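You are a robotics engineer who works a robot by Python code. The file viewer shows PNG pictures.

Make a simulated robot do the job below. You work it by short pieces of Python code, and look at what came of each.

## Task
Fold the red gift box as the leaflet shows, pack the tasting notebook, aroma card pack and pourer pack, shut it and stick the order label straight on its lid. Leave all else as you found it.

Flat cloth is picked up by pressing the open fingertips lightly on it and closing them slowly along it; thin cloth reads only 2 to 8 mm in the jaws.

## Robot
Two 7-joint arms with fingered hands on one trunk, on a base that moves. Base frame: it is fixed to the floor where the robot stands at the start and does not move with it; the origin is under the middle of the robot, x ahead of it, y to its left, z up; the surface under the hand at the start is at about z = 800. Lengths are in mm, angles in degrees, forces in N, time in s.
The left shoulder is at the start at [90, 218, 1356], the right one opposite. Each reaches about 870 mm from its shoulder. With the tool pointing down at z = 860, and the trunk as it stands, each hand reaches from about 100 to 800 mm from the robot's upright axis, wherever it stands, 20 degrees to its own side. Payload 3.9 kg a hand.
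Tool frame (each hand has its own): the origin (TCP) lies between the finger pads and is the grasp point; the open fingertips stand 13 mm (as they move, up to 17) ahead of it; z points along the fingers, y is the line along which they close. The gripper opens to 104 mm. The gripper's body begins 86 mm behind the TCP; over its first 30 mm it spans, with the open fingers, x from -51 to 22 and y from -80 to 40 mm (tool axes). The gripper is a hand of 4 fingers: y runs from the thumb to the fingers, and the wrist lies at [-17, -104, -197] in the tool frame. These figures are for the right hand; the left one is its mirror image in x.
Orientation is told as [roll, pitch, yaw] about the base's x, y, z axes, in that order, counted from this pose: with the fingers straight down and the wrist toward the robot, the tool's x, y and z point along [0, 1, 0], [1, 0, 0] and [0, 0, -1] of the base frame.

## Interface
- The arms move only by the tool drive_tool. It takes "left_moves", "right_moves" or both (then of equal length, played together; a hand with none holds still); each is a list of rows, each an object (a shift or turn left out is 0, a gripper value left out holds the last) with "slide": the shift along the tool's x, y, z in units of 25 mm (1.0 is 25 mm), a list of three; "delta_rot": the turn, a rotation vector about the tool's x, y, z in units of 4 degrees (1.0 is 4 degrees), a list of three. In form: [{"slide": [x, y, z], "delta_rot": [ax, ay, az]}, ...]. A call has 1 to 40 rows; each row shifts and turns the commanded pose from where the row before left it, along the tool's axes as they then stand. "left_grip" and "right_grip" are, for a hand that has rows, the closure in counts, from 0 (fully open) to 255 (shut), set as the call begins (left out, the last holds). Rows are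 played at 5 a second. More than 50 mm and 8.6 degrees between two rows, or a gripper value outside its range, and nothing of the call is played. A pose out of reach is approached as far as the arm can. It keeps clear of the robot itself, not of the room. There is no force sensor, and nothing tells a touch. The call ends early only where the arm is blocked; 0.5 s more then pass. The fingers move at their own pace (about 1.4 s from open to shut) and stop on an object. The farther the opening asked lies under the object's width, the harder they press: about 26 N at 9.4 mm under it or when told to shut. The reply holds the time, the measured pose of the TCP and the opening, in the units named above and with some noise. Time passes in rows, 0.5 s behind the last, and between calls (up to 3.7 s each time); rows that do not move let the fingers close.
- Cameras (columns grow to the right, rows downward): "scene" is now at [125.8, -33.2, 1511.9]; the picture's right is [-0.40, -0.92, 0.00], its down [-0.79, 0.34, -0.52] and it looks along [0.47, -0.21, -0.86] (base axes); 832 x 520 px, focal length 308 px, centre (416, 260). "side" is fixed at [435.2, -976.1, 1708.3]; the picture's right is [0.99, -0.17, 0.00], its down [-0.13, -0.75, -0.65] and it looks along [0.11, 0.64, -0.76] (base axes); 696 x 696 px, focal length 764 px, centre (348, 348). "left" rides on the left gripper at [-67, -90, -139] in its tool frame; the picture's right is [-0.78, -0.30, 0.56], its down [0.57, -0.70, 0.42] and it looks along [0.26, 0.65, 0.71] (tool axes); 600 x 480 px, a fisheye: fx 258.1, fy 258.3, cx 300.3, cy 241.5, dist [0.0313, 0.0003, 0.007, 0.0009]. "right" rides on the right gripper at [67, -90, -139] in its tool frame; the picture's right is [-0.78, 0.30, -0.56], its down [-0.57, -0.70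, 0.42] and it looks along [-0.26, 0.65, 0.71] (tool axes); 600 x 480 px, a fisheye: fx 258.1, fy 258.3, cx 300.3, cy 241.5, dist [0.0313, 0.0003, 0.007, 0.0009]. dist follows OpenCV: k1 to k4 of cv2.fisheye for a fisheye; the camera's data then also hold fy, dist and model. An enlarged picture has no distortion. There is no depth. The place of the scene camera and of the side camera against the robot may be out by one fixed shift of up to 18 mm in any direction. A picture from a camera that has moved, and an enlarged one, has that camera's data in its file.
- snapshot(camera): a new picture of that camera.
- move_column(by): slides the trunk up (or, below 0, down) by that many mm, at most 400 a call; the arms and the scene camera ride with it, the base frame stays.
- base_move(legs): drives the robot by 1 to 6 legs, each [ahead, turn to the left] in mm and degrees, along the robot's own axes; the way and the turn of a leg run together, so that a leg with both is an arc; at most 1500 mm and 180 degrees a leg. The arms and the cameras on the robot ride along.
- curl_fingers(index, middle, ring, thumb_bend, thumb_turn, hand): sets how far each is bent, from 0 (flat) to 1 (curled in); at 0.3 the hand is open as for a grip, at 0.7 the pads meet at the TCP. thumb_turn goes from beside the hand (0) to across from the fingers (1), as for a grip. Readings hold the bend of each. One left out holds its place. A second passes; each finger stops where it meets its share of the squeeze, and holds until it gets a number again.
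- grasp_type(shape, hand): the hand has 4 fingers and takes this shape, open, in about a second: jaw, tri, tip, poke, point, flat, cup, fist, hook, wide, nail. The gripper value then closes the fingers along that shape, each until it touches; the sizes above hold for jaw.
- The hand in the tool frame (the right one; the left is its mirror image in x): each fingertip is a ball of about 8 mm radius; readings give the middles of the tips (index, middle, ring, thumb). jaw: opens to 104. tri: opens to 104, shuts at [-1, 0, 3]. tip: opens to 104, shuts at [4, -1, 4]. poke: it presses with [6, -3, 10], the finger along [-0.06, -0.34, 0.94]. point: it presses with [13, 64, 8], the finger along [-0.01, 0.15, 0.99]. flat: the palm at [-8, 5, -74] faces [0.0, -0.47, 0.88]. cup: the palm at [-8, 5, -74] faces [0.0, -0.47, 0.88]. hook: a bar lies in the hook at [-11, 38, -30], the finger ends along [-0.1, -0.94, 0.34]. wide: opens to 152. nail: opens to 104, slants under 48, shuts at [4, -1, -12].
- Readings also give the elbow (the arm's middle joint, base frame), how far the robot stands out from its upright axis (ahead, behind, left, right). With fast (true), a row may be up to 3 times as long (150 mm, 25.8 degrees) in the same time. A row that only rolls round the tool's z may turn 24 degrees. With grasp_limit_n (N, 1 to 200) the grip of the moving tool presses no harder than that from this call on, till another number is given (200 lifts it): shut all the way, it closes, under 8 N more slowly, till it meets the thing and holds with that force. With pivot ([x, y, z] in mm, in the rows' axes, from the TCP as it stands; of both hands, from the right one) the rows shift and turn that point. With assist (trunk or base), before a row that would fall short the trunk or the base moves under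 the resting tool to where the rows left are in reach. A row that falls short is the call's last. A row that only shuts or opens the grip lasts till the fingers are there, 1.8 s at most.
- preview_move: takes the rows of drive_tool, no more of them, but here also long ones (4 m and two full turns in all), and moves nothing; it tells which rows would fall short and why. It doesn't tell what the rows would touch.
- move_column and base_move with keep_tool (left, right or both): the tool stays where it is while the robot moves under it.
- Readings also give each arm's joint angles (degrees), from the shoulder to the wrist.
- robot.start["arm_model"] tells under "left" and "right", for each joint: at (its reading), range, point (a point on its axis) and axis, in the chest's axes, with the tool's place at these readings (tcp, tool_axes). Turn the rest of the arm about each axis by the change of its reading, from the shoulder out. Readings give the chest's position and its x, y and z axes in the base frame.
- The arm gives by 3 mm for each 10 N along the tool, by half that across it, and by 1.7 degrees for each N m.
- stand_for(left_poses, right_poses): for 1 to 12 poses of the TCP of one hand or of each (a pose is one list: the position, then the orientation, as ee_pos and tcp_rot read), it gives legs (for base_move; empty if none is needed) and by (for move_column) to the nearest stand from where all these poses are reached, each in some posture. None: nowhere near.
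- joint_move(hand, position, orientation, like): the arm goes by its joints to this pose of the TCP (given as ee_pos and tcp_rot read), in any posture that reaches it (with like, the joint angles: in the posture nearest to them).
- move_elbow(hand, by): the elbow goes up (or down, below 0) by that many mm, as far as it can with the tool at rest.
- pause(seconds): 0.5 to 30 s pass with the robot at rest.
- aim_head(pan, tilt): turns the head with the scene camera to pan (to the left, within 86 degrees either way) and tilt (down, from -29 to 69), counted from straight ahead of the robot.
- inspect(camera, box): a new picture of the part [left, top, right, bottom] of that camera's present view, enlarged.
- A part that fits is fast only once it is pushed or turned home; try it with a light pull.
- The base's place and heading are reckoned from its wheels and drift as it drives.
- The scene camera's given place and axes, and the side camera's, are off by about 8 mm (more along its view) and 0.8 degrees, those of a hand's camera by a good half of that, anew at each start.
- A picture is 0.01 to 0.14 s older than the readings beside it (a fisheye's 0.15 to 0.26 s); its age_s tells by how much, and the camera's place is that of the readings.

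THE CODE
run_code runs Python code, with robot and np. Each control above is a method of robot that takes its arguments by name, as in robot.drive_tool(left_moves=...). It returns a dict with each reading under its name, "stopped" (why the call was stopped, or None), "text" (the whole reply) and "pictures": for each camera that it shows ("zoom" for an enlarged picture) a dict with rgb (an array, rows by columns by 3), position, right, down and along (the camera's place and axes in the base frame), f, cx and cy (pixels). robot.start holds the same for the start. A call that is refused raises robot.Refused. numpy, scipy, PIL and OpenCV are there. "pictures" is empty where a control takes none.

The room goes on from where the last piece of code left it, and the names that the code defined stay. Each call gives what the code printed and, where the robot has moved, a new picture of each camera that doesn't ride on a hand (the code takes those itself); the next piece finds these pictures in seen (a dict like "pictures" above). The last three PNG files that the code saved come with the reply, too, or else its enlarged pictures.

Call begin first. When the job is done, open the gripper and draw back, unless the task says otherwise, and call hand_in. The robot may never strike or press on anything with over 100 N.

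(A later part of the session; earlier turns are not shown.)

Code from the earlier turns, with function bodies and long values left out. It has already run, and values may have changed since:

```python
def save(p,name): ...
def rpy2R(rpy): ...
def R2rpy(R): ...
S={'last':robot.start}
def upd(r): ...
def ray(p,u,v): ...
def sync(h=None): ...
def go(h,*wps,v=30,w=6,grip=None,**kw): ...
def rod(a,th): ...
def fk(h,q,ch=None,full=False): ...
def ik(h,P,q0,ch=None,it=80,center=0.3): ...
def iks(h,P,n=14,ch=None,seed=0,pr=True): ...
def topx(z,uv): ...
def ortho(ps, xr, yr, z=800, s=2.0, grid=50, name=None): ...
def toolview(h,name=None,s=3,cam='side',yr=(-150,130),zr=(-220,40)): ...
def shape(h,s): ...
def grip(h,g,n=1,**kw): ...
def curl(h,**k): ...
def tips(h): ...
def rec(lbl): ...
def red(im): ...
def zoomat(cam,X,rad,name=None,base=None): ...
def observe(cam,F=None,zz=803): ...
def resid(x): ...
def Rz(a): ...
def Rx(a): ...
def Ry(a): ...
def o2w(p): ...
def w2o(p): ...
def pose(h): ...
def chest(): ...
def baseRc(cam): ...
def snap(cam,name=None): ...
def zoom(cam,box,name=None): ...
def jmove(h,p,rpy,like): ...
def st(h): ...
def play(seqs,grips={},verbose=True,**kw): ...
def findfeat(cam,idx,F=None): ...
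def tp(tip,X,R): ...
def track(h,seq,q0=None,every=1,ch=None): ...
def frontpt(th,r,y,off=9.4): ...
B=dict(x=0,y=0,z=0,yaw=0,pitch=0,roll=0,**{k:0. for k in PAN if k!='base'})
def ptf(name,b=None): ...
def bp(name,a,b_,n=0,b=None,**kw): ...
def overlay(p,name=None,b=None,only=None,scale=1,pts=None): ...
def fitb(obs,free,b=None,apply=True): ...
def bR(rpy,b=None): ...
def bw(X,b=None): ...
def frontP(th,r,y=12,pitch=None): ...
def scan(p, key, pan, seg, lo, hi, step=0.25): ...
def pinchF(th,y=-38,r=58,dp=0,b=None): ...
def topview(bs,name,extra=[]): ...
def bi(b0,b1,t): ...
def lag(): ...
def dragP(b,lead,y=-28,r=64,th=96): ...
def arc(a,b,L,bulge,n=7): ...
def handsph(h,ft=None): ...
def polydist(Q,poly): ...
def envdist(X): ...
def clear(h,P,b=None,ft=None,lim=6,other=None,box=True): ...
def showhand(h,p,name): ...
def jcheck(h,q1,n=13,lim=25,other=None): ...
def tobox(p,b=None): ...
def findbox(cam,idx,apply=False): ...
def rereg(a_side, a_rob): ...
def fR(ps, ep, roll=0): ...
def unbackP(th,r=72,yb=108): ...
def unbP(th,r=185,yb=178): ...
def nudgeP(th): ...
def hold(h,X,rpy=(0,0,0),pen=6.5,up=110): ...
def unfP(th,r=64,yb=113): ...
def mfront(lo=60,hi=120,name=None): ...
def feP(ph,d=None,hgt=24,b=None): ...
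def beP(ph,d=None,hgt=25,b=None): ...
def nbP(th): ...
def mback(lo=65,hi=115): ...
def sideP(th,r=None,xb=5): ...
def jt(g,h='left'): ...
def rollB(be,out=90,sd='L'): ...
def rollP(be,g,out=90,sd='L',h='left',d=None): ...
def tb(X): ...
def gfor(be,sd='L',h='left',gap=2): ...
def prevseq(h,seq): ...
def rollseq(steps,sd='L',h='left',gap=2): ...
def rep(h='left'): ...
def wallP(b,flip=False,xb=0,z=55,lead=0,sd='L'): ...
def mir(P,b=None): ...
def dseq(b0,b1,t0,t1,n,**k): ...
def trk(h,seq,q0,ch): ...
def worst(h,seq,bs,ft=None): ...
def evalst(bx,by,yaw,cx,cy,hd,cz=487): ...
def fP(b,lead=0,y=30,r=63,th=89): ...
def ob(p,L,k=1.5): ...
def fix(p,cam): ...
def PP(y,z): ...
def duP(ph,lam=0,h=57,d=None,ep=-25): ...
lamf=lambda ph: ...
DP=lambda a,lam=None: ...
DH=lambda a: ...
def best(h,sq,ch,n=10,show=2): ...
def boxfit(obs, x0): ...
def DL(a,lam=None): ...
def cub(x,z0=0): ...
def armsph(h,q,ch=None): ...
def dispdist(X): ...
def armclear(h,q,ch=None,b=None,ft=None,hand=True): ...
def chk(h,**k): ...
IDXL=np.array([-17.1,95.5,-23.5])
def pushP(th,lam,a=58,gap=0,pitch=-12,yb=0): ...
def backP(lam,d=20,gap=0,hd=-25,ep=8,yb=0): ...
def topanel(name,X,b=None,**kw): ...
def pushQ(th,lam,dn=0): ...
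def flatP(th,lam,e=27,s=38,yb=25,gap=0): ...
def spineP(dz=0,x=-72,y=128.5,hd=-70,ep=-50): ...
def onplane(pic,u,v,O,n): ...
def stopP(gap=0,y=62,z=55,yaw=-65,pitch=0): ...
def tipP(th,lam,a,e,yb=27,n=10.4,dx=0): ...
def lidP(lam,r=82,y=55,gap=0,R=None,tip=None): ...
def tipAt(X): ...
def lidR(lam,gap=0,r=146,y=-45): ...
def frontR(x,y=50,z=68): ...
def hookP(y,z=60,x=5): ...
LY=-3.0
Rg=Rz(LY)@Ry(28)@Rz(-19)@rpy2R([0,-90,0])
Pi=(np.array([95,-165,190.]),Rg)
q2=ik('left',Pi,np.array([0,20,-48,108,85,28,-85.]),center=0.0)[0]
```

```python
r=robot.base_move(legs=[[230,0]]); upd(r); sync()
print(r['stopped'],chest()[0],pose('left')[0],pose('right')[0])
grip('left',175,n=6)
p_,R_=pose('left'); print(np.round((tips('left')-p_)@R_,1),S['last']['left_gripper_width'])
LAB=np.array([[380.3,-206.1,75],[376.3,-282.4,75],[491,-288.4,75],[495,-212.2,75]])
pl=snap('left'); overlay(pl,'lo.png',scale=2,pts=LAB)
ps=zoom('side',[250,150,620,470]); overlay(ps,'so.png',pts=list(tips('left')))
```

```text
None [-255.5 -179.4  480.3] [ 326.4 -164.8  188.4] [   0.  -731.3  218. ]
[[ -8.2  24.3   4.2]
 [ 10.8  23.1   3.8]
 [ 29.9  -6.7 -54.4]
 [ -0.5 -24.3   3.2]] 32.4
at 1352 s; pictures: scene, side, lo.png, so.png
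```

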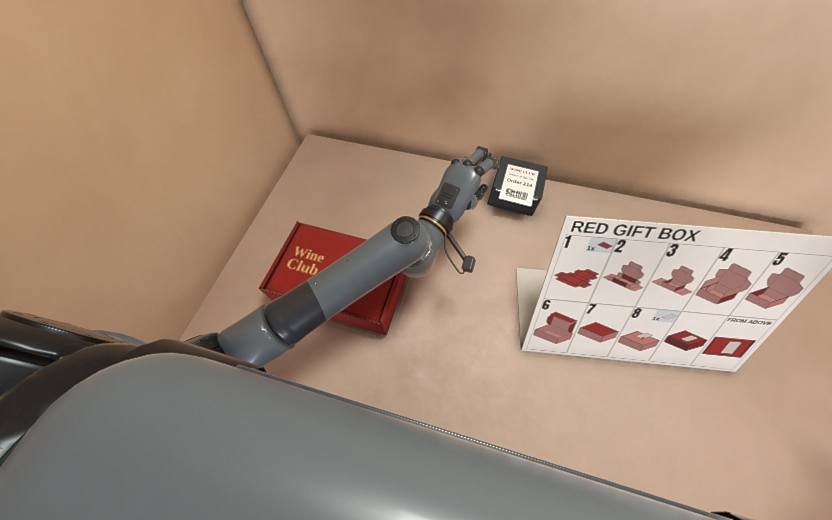

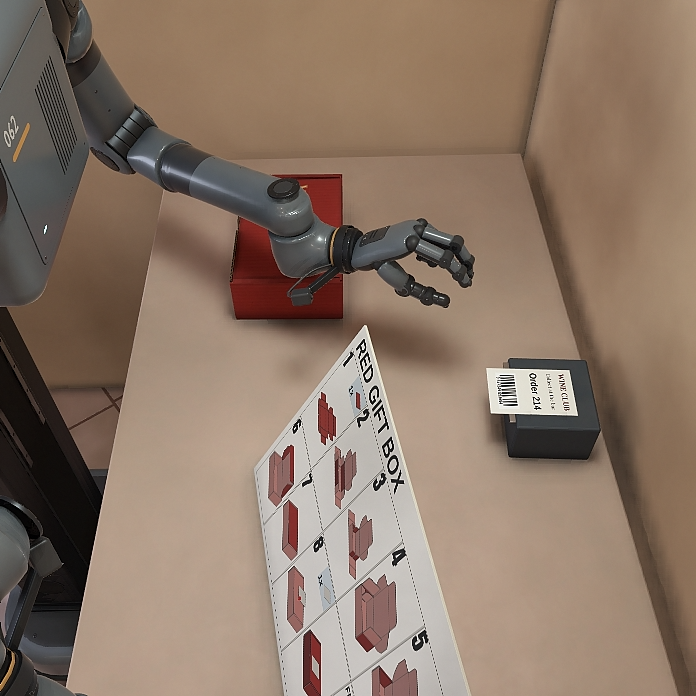

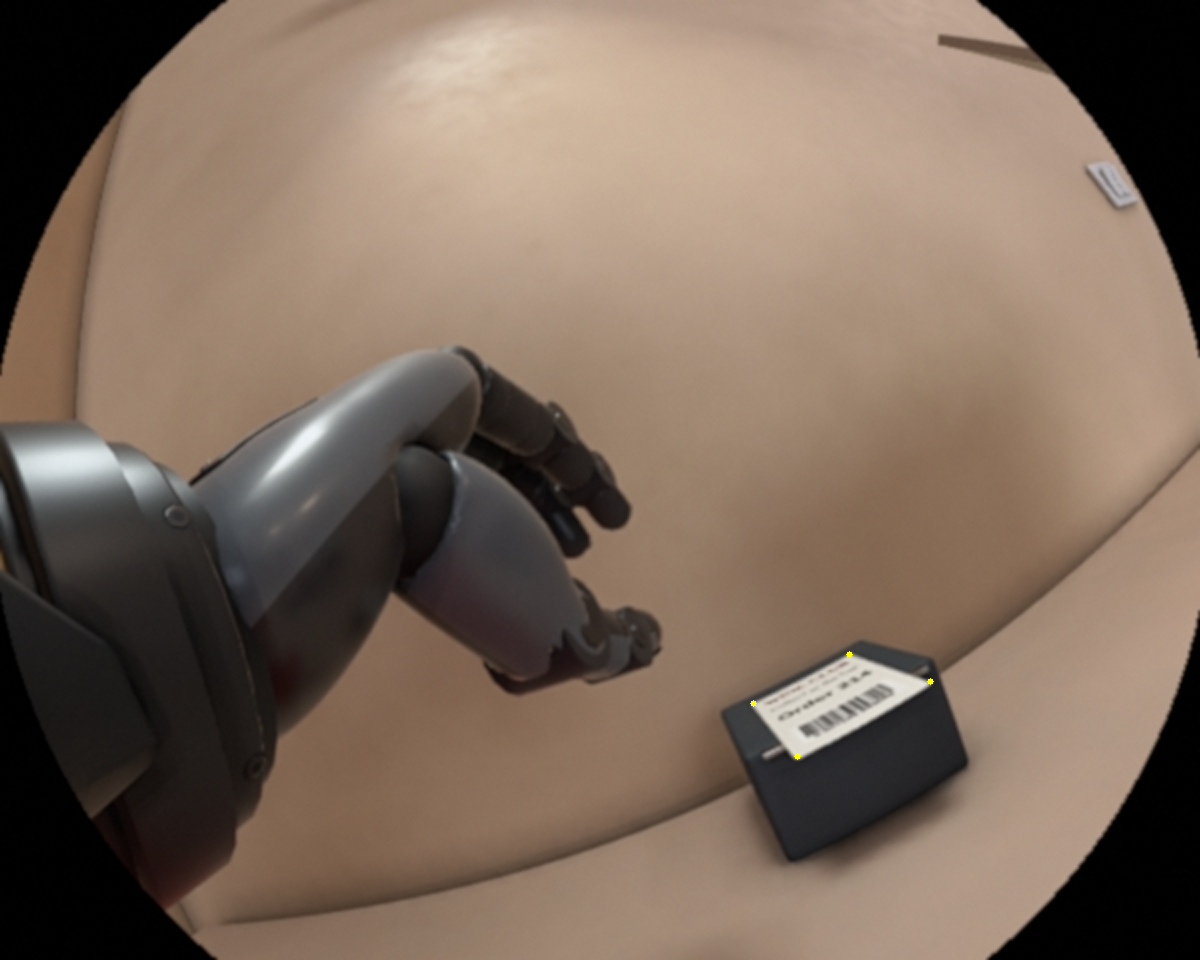

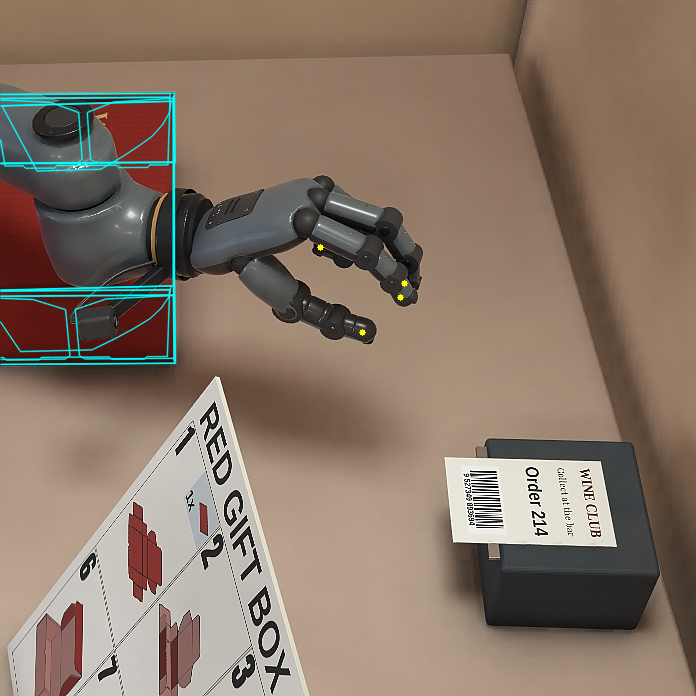

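```python
Rg=Rz(LY)@Ry(30)@Rz(-19)@rpy2R([0,-90,0])
ex=Rz(LY)@np.array([1.,0,0]); E0=(LAB[0]+LAB[1])/2
CT=np.array([0,0,3.5])
def labP(d,dz=0,dy=0): return (E0+ex*d+np.array([0,dy,dz])-Rg@CT,Rg)
q=np.array(S['last']['left_joint angles'])
for P in (labP(-30,50),labP(-25,1),labP(13,1)):
    q,e,m,pts=ik('left',P,q,center=0.0); print(np.round(P[0]),np.round(q),round(m),np.round(pts[[3,-1]]).tolist(),armclear('left',q),'cam',np.round(P[0]+Rg@np.array([-67,-90,-139])))
go('left',labP(-30,60),v=15,w=4)
go('left',labP(-25,25),v=10,w=4)
print(chk('left'))
pc=snap('scene'); 
ps=zoom('side',[230,180,620,470]); overlay(ps,'so.png',pts=list(tips('left')))
```

```text
[ 346. -241.  127.] [  8.   9. -41.  93.  89.  25. -70.] 32 [[-125.0, 69.0, 198.0], [193.0, -168.0, 134.0]] {'cam/leaf': 41, 'thtip/disp': 41, 'fore/outR': 51} cam [ 167. -250.  125.]
[ 351. -242.   78.] [ 13.   9. -47.  81.  77.  32. -53.] 32 [[-105.0, 62.0, 203.0], [198.0, -168.0, 85.0]] {'midtip/disp': 11, 'fore/outR': 27, 'fore/front': 28} cam [ 172. -250.   76.]
[ 388. -244.   78.] [ 20.   7. -46.  72.  77.  33. -48.] 30 [[-70.0, 49.0, 214.0], [236.0, -170.0, 85.0]] {'thtip/disp': -8, 'fore/front': 33, 'fore/outR': 33} cam [ 210. -252.   76.]
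left [ 342.  -241.6  137.6] [-18.9 -60.1  -3.3] err [-3.5 -0.2  0.9] [ 0.  -0.1 -0.2] w 32.4 | q [9, 12, -43, 96, 94, 27, -73] elb [-119.   82.  202.] t 1353.5
left [ 348.4 -240.7  102.9] [-19.  -60.4  -3.2] err [-2.1  0.9  1.2] [-0.  -0.4 -0.2] w 32.4 | q [12, 12, -46, 88, 85, 31, -60] elb [-107.   76.  206.] t 1354.7
   clear {'thtip/disp': 30, 'fore/front': 41, 'fore/outR': 41}
30
at 1355 s; pictures: scene, side, so.png
```

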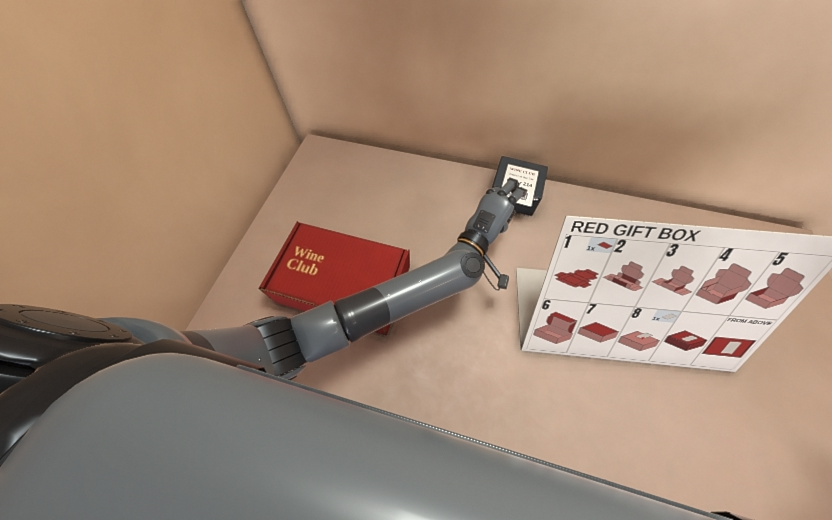

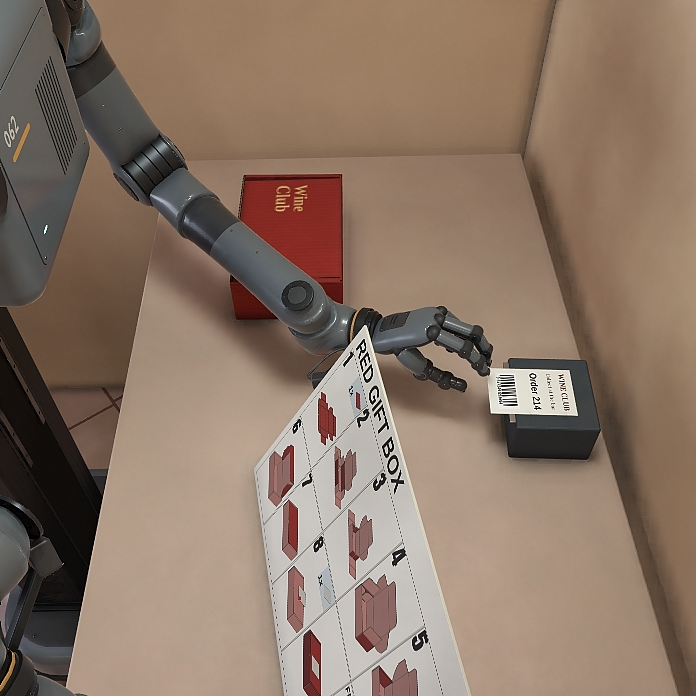

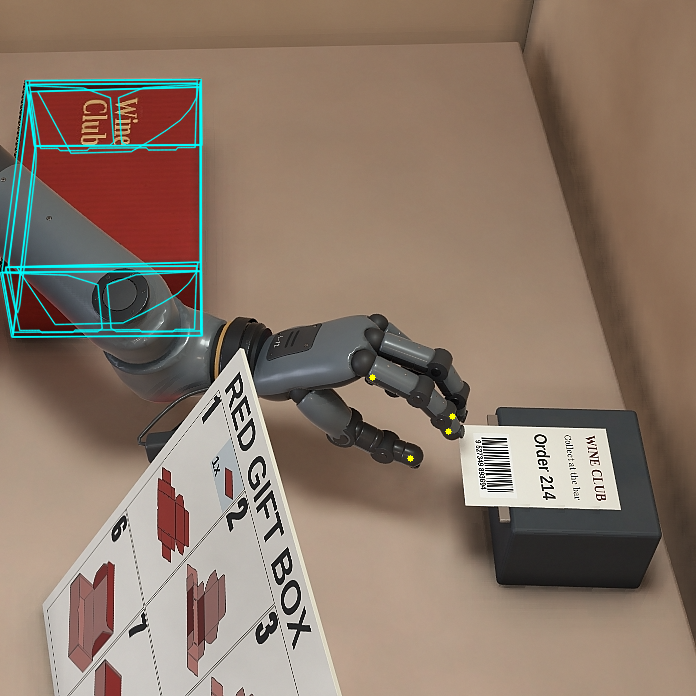

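```python
go('left',labP(-22,1),v=6,w=4)
print(chk('left')); print(np.round(tips('left'),1))
ps=zoom('side',[430,335,550,440]); overlay(ps,'so.png',pts=list(tips('left'))+list(LAB))
pl=zoom('left',[250,200,420,340]); overlay(pl,'lo.png',pts=list(tips('left'))+list(LAB))
pc=zoom('scene',[330,200,530,340]); save(pc,'c.png')
```

```text
left [ 352.  -241.6   79.3] [-19.  -60.4  -3.2] err [-1.6  0.2  1.6] [-0.  -0.4 -0.2] w 32.4 | q [15, 11, -49, 81, 80, 35, -53] elb [-95.  74. 209.] t 1356.1
   clear {'midtip/disp': 11, 'fore/outR': 29, 'fore/front': 30}
11
[[ 364.6 -251.4   99.8]
 [ 370.  -233.6   95.9]
 [ 315.  -193.5   94.1]
 [ 342.4 -242.6   56.8]]
at 1356 s; pictures: scene, side, so.png, lo.png, c.png
```

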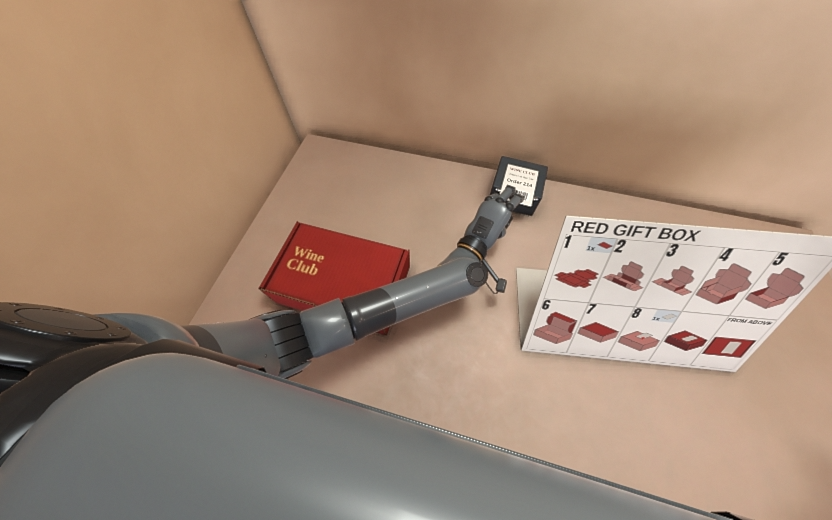

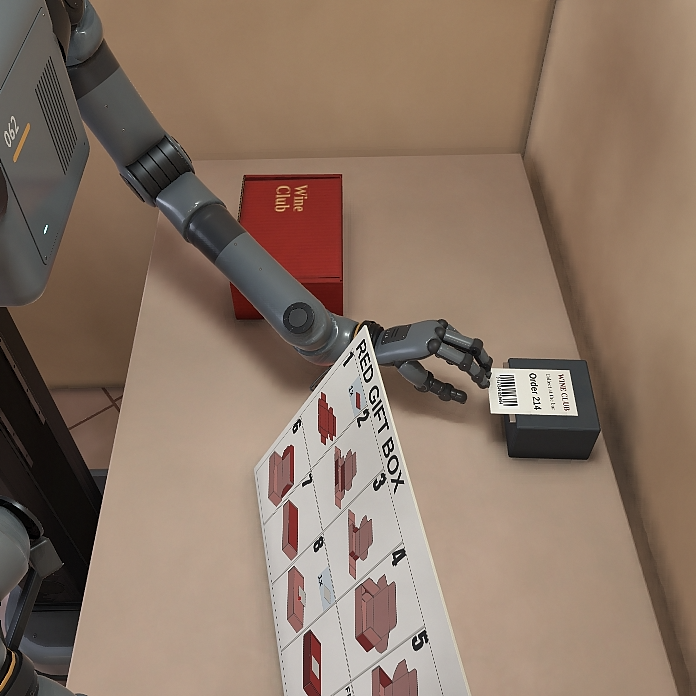

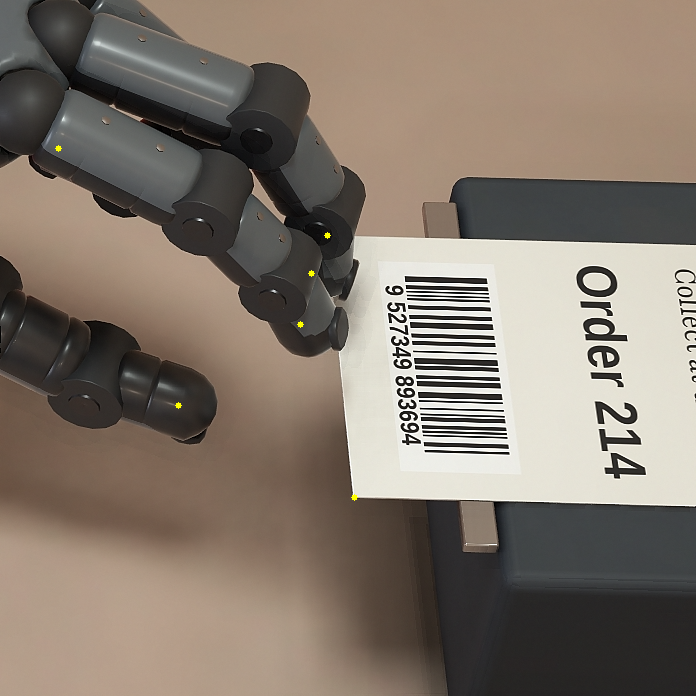

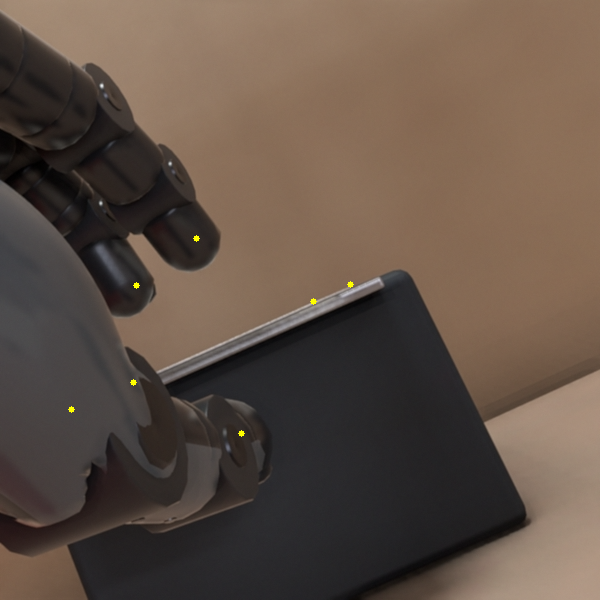

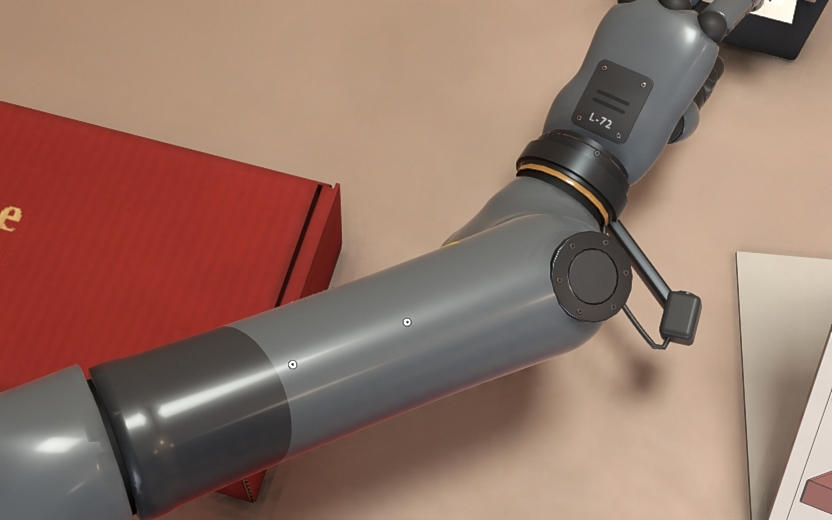

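```python
go('left',labP(12.5,0),v=5,w=4)
print(np.round(tips('left'),1))
ps=zoom('side',[430,335,550,440]); overlay(ps,'so.png',pts=list(tips('left'))+list(LAB))
pl=zoom('left',[250,200,420,340]); overlay(pl,'lo.png',pts=list(tips('left'))+list(LAB))
```

```text
left [ 384.8 -243.    78.5] [-18.9 -60.3  -3.4] err [-3.2  0.6  1.8] [ 0.  -0.3 -0.3] w 32.4 | q [21, 8, -49, 72, 79, 35, -48] elb [-67.  57. 217.] t 1357.9
[[ 397.4 -252.9   99. ]
 [ 402.9 -235.1   95.1]
 [ 348.  -194.8   93.4]
 [ 375.2 -243.9   56. ]]
at 1358 s; pictures: scene, side, so.png, lo.png
```

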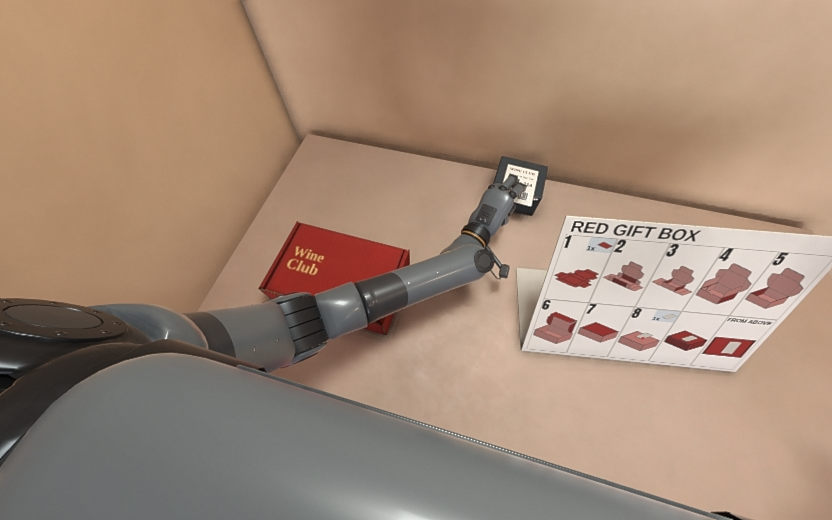

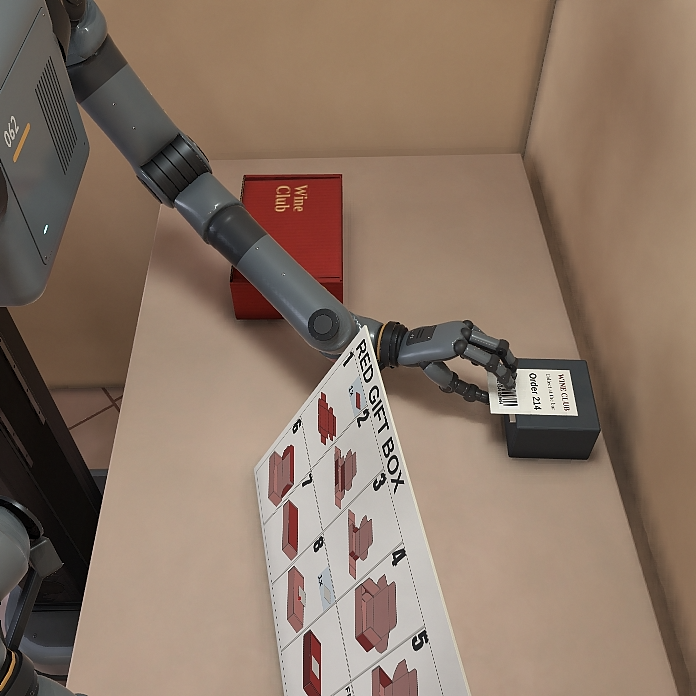

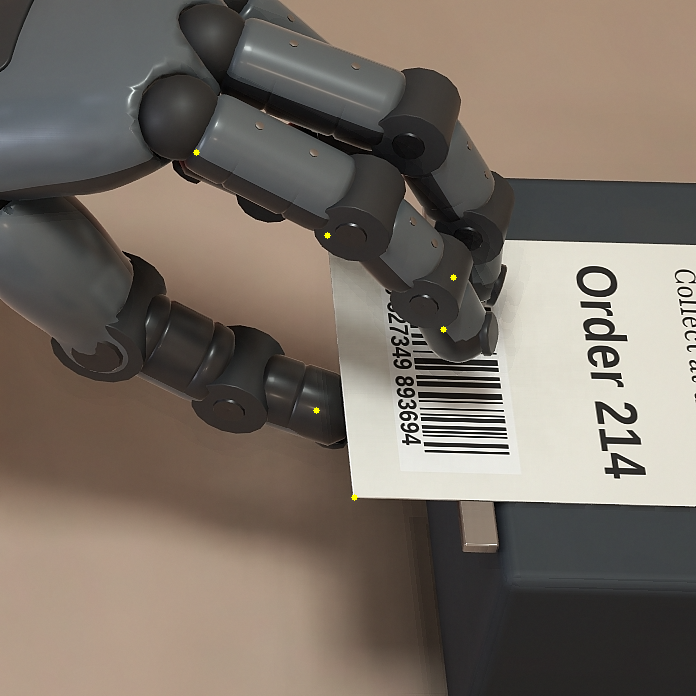

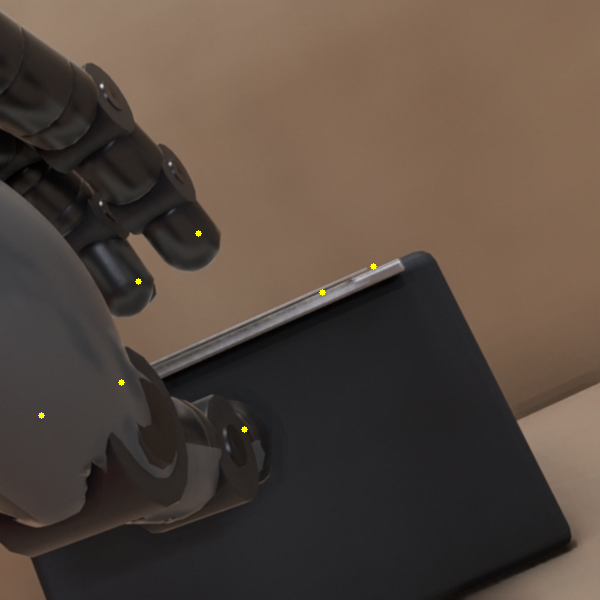

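```python
go('left',labP(13.5,-0.5),v=2,verbose=False)
grip('left',215,n=4,grasp_limit_n=12)
print(np.round(tips('left'),1),S['last']['left_gripper_width'])
ps=zoom('side',[430,335,610,470]); save(ps,'s0.png')
grip('left',255,n=6)
print(np.round(tips('left'),1),S['last']['left_gripper_width'])
ps=zoom('side',[430,335,610,470]); save(ps,'s1.png')
pl=zoom('left',[250,200,420,340]); save(pl,'l1.png')
```

```text
[[ 394.5 -251.2   90.3]
 [ 401.2 -234.5   86.8]
 [ 349.3 -194.2   91.9]
 [ 380.2 -242.8   60.2]] 16.4
[[ 389.1 -251.    82.5]
 [ 399.  -234.9   81.8]
 [ 343.7 -192.6   96.7]
 [ 383.7 -243.3   69.8]] 2.0
at 1362 s; pictures: scene, side, s0.png, s1.png, l1.png
```

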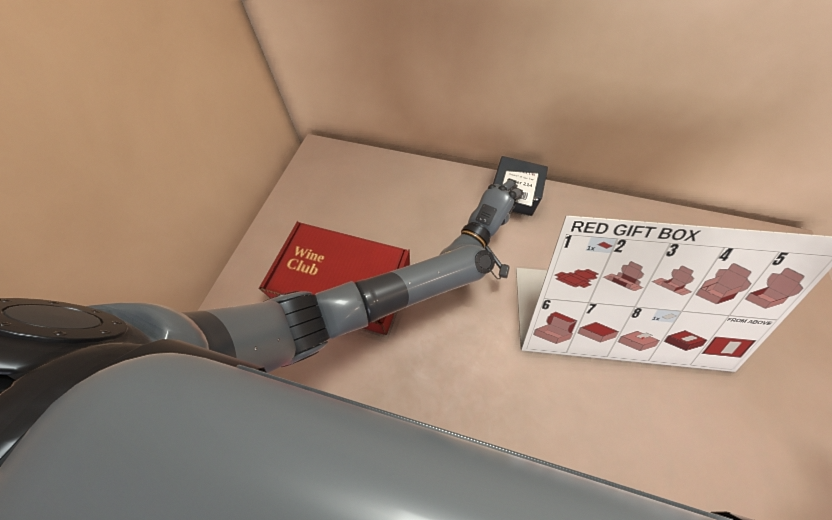

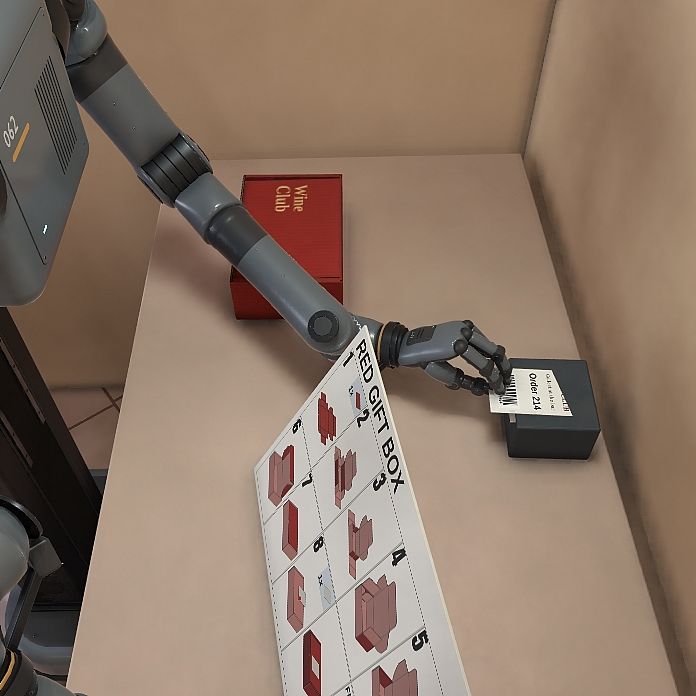

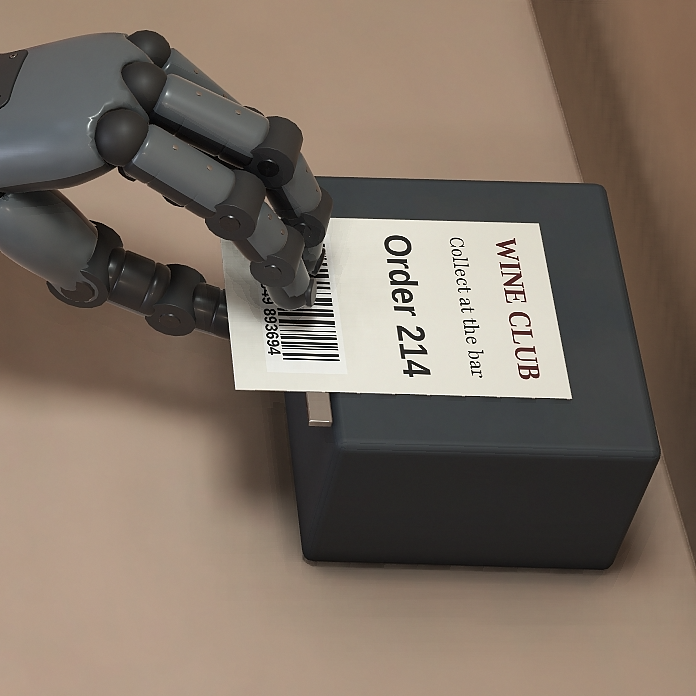

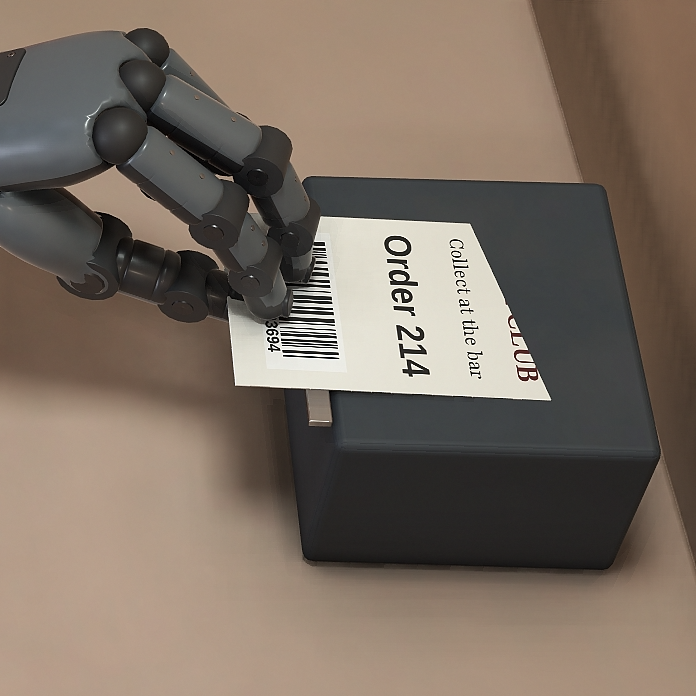

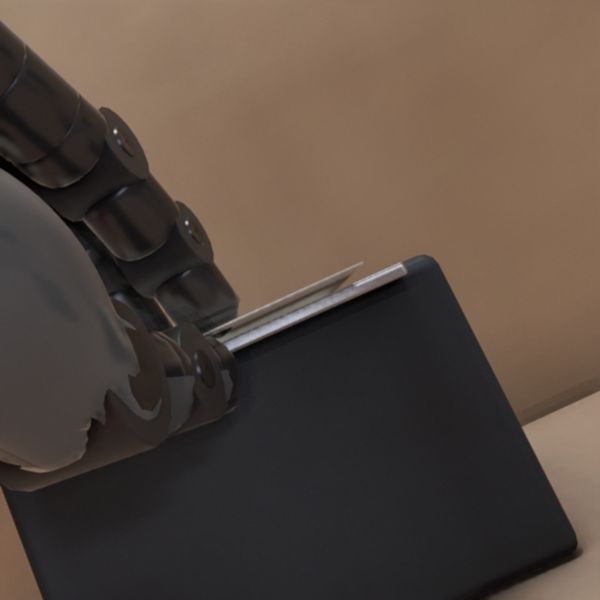

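```python
go('left',labP(12,8),v=2,verbose=False)
ps=zoom('side',[430,335,610,470]); save(ps,'s0.png')
go('left',labP(6,26),v=3)
print(np.round(tips('left'),1),S['last']['left_gripper_width'])
ps=zoom('side',[430,335,610,470]); save(ps,'s1.png')
pl=zoom('left',[250,200,440,360]); save(pl,'l1.png')
```

```text
left [ 378.9 -244.6  102.5] [-18.7 -60.1  -2.8] err [-2.6 -1.3 -0.2] [ 0.1 -0.1  0.4] w 1.4 | q [17, 9, -45, 81, 85, 31, -58] elb [-81.  62. 213.] t 1365.0
[[ 381.5 -252.7  106.5]
 [ 388.  -236.   104.7]
 [ 335.1 -193.7  123.3]
 [ 376.4 -245.4   94.1]] 1.4
at 1365 s; pictures: scene, side, s0.png, s1.png, l1.png
```

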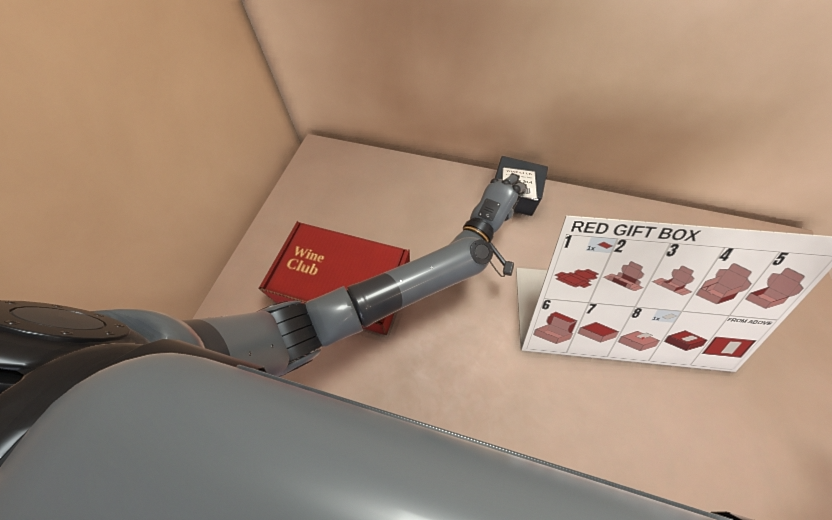

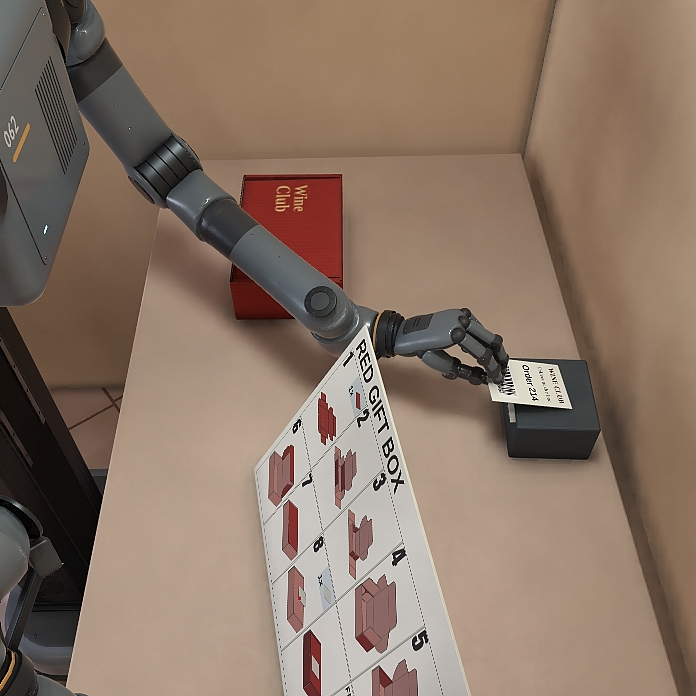

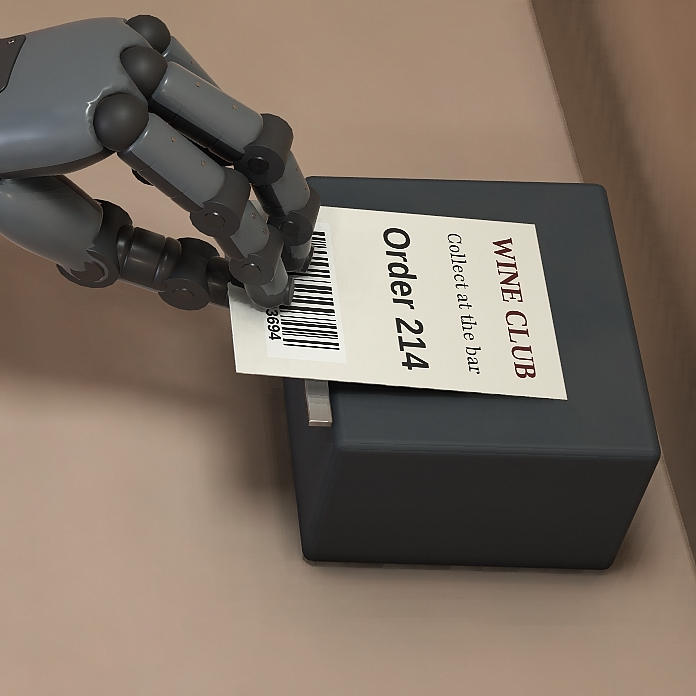

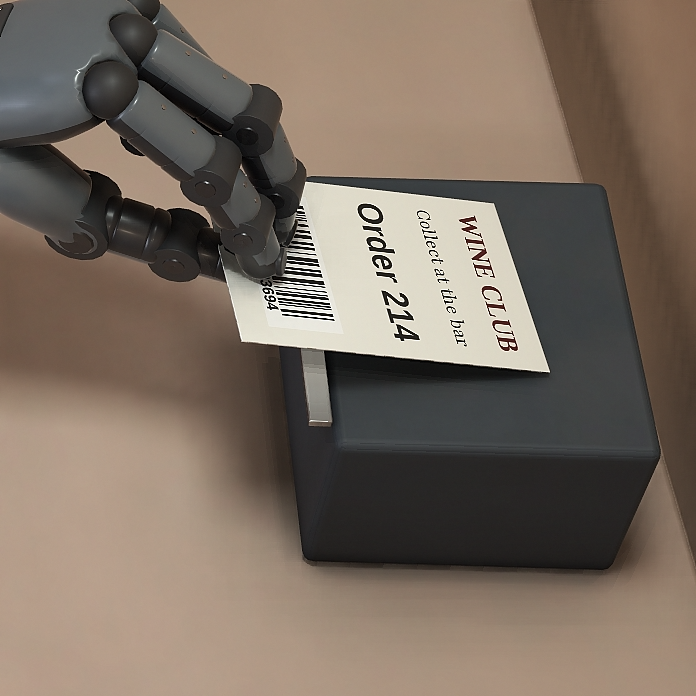

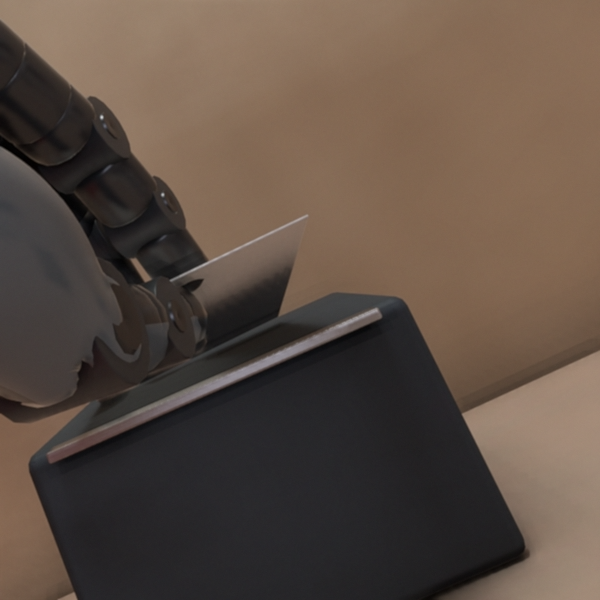

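```python
go('left',labP(0,50),labP(-15,95),v=5)
go('left',labP(-30,110,dy=50),v=10)
r=robot.pause(seconds=1); upd(r)
print(np.round(tips('left'),1),S['last']['left_gripper_width'])
ps=zoomat('side',pose('left')[0]+np.array([40,0,-10]),75); save(ps,'s1.png')
pl=zoom('left',[250,200,440,360]); save(pl,'l1.png')
pc=zoomat('scene',pose('left')[0]+np.array([40,0,-10]),45); save(pc,'c1.png')
```

```text
left [ 356.5 -242.1  172.5] [-19.  -59.9  -2.7] err [-4.   0.1  0.8] [0.  0.1 0.3] w 0.5 | q [13, 14, -41, 99, 108, 28, -84] elb [-100.   90.  209.] t 1368.5
left [ 342.6 -191.1  186.9] [-19.  -59.9  -2.7] err [-3.   0.3  0.2] [0.  0.1 0.3] w 1.5 | q [9, 23, -38, 108, 115, 27, -86] elb [-121.  138.  215.] t 1370.1
[[ 345.8 -199.6  191.6]
 [ 350.8 -181.9  186.8]
 [ 298.8 -140.1  208.4]
 [ 340.6 -191.7  179.3]] 1.5
at 1371 s; pictures: scene, side, s1.png, l1.png, c1.png
```

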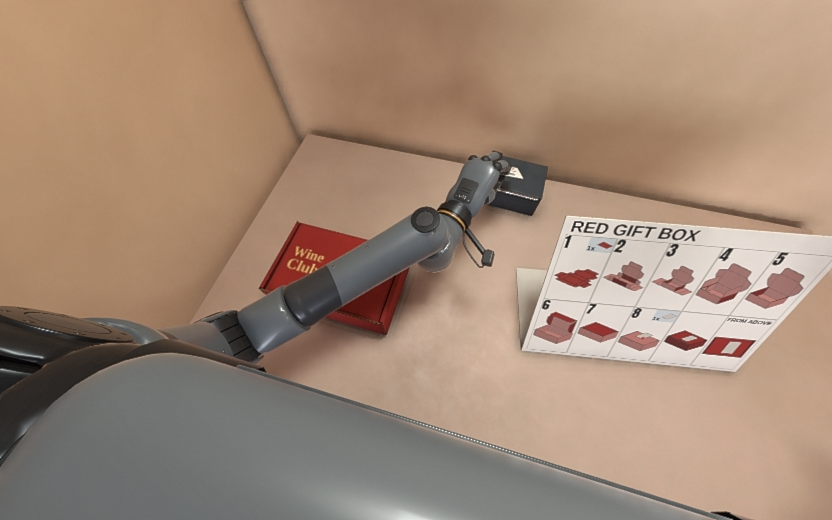

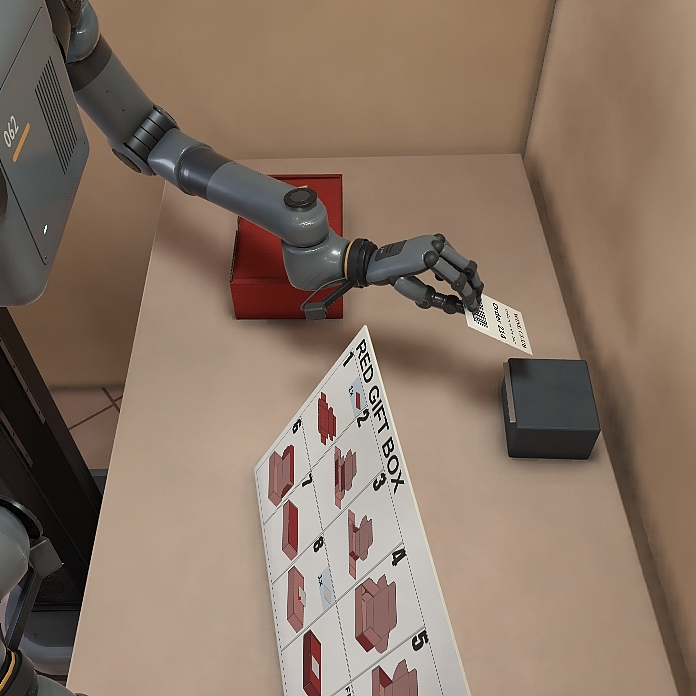

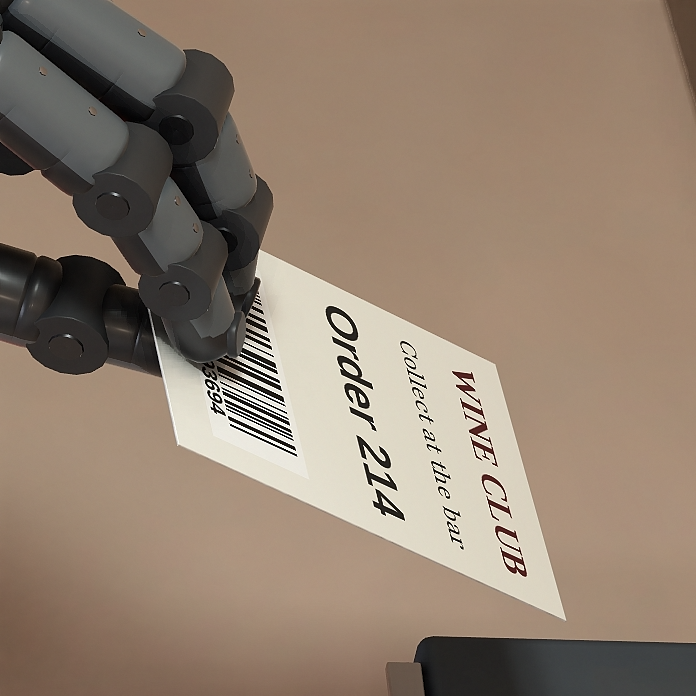

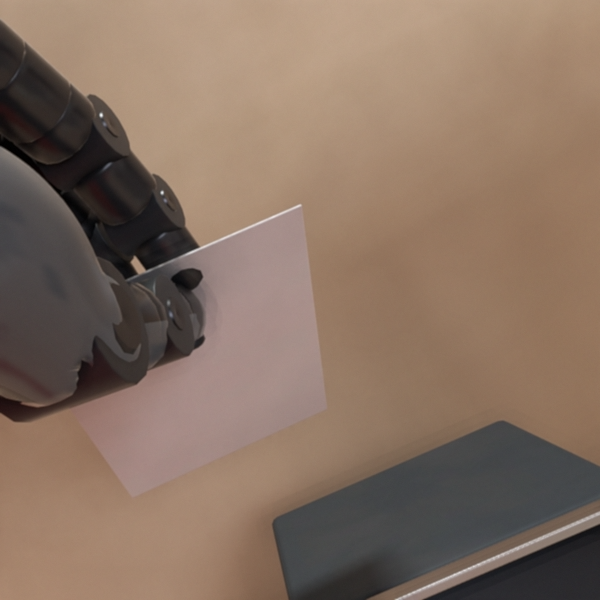

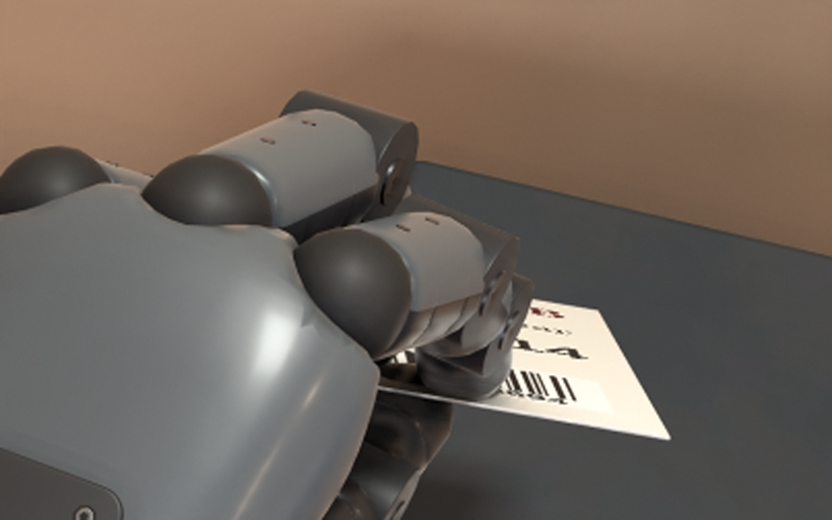

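```python
from scipy.optimize import least_squares
from scipy.spatial.transform import Rotation as Rot
LCN={'NL':(-57.5,38.25,0),'NR':(-57.5,-38.25,0),'FR':(57.5,-38.25,0),'FL':(57.5,38.25,0)}
def labfit(obs,X0,R0_,shift=(),verbose=True):
    # obs: list of (pic,{corner:(u,v)},tag); shift: tags that get a common 2D nuisance shift (world xy)
    def res(v):
        X=X0+v[:3]; R=Rot.from_rotvec(v[3:6]).as_matrix()@R0_; out=[]
        for pic,d,tag in obs:
            s=np.array([v[6],v[7],0]) if tag in shift else np.zeros(3)
            for k,uv in d.items():
                Pw=X+R@np.array(LCN[k])+s
                o_,d_=ray(pic,*uv); e=Pw-o_; e=e-d_*(e@d_)/(d_@d_); out+=list(e)
        out+=[0.15*v[6],0.15*v[7]]
        return np.array(out)
    s=least_squares(res,np.zeros(8)); v=s.x
    X=X0+v[:3]; R=Rot.from_rotvec(v[3:6]).as_matrix()@R0_
    if verbose: print('centre',np.round(X,1),'ypr',np.round(Rot.from_matrix(R).as_euler('ZYX',degrees=True),1),'shift',np.round(v[6:],1),'res',np.round(np.linalg.norm(s.fun[:-2].reshape(-1,3),axis=1),1))
    return X,R
p_,R_=pose('left')
obsL=[(pl,{'NR':(302,205),'FR':(327,408),'FL':(133,496)},'h'),(ps,{'NR':(178,445),'FR':(566,620),'FL':(495,363)},'s'),(pc,{'NR':(670,439),'FR':(599,309)},'c')]
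X,R=labfit(obsL,p_+np.array([38,0,-26]),Rz(-3)@Ry(35),shift=('s',))
X2,R2=labfit(obsL[:2],X,R,shift=('s',))
LT=((X-p_)@R_,R_.T@R); print(np.round(LT[0],1),np.round(LT[1],2))
print('tips in label frame',np.round((tips('left')-X)@R,1))
```

```text
centre [ 383.  -191.5  161.1] ypr [ 3.2 35.   0.5] shift [-0.2 -0.4] res [1.3 1.1 1.6 0.1 0.2 0.3 1.3 2.5]
centre [ 382.1 -190.1  161. ] ypr [ 3.  35.1  0.7] shift [ 0.8 -1.6] res [0.1 0.2 0.2 0.1 0.1 0.2]
[17.1 -1.8 44.8] [[ 0.4  0.9  0.1]
 [-0.1 -0.   1. ]
 [ 0.9 -0.4  0.1]]
tips in label frame [[-48.4  -6.    3.5]
 [-40.7  11.4   2.8]
 [-93.8  55.9  -8.4]
 [-45.2   2.1  -9.4]]
at 1371 s; pictures: none, as the robot has not moved
```

```python
X,R=X2,R2; LT=((X-p_)@R_,R_.T@R)
r=robot.base_move(legs=[[-175,0]]); upd(r); sync()
print(r['stopped'],chest()[0],pose('left')[0],S['last']['left_gripper_width'])
LY0=-21.3; LX0=0.8
def lidz(x): return 84.3-(84.5-x)*np.tan(np.radians(B['lid']-90))
def placeP(tilt,h=0,dx=0,dy=0,dyaw=0):
    Rl=Rz(B['yaw']+dyaw)@Ry(tilt)
    far=bw([LX0+57.5+dx,LY0+dy,lidz(58)+0.3+h])
    Xl=far-Rl@np.array([57.5,0,0])
    Rt=Rl@LT[1].T; return (Xl-Rt@LT[0],Rt)
q=np.array(S['last']['left_joint angles'])
for t,h in ((35,40),(30,0),(24,0)):
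    P=placeP(t,h); q,e,m,pts=ik('left',P,q,center=0.0)
    print(t,h,np.round(P[0]),np.round(R2rpy(P[1])),np.round(q),round(m),np.round(pts[[3,-1]]).tolist(),clear('left',P,lim=25),armclear('left',q),'cam',np.round(P[0]+P[1]@np.array([-67,-90,-139])))
IDXR=IDXL*np.array([-1,1,1])
def pressP(xb,yb,z,hd=68,ep=-48):
    R=fR(hd,ep); return (bw([xb,yb,z])-R@IDXR,R)
iks('right',pressP(50,LY0,95),n=8)
```

```text
None [-434.2 -183.2  482. ] [ 167.5 -192.3  186.9] 1.5
35 40 [ 70.  71. 183.] [-20. -60.  -5.] [-20.  60. -24. 122.  68.  29. -16.] 22 [[-427.0, 284.0, 333.0], [-79.0, 152.0, 189.0]] {} {'elbow/wall': 73, 'th/front': 83, 'th/lid': 84} cam [-109.   71.  181.]
30 0 [ 65.  71. 135.] [-19. -65.  -6.] [-14.  58. -36. 109.  58.  43. -10.] 35 [[-406.0, 275.0, 314.0], [-83.0, 152.0, 129.0]] {} {'th/front': 30, 'th/lid': 33, 'th/tuck': 34} cam [-113.   71.  118.]
24 0 [ 60.  71. 125.] [-18. -71.  -7.] [-11.  55. -41. 103.  52.  52.  -9.] 41 [[-397.0, 266.0, 300.0], [-87.0, 152.0, 103.0]] {'th/front': 14, 'th/lid': 19, 'th/tuck': 19} {'th/front': 15, 'th/lid': 20, 'th/tuck': 20} cam [-115.   71.   90.]
[ 54.9  10.3 -63.8  71.   54.7 -55.8  -2.7] margin 33 elbow [-105.3 -385.9  326.4] wrist [ 111.7 -111.6  288. ]
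[  63.1   12.   -67.2   49.4 -101.5   48.2  154.2] margin 18 elbow [ -83.7 -382.5  363.3] wrist [ 111.7 -111.6  288. ]
at 1373 s; pictures: scene, side
```

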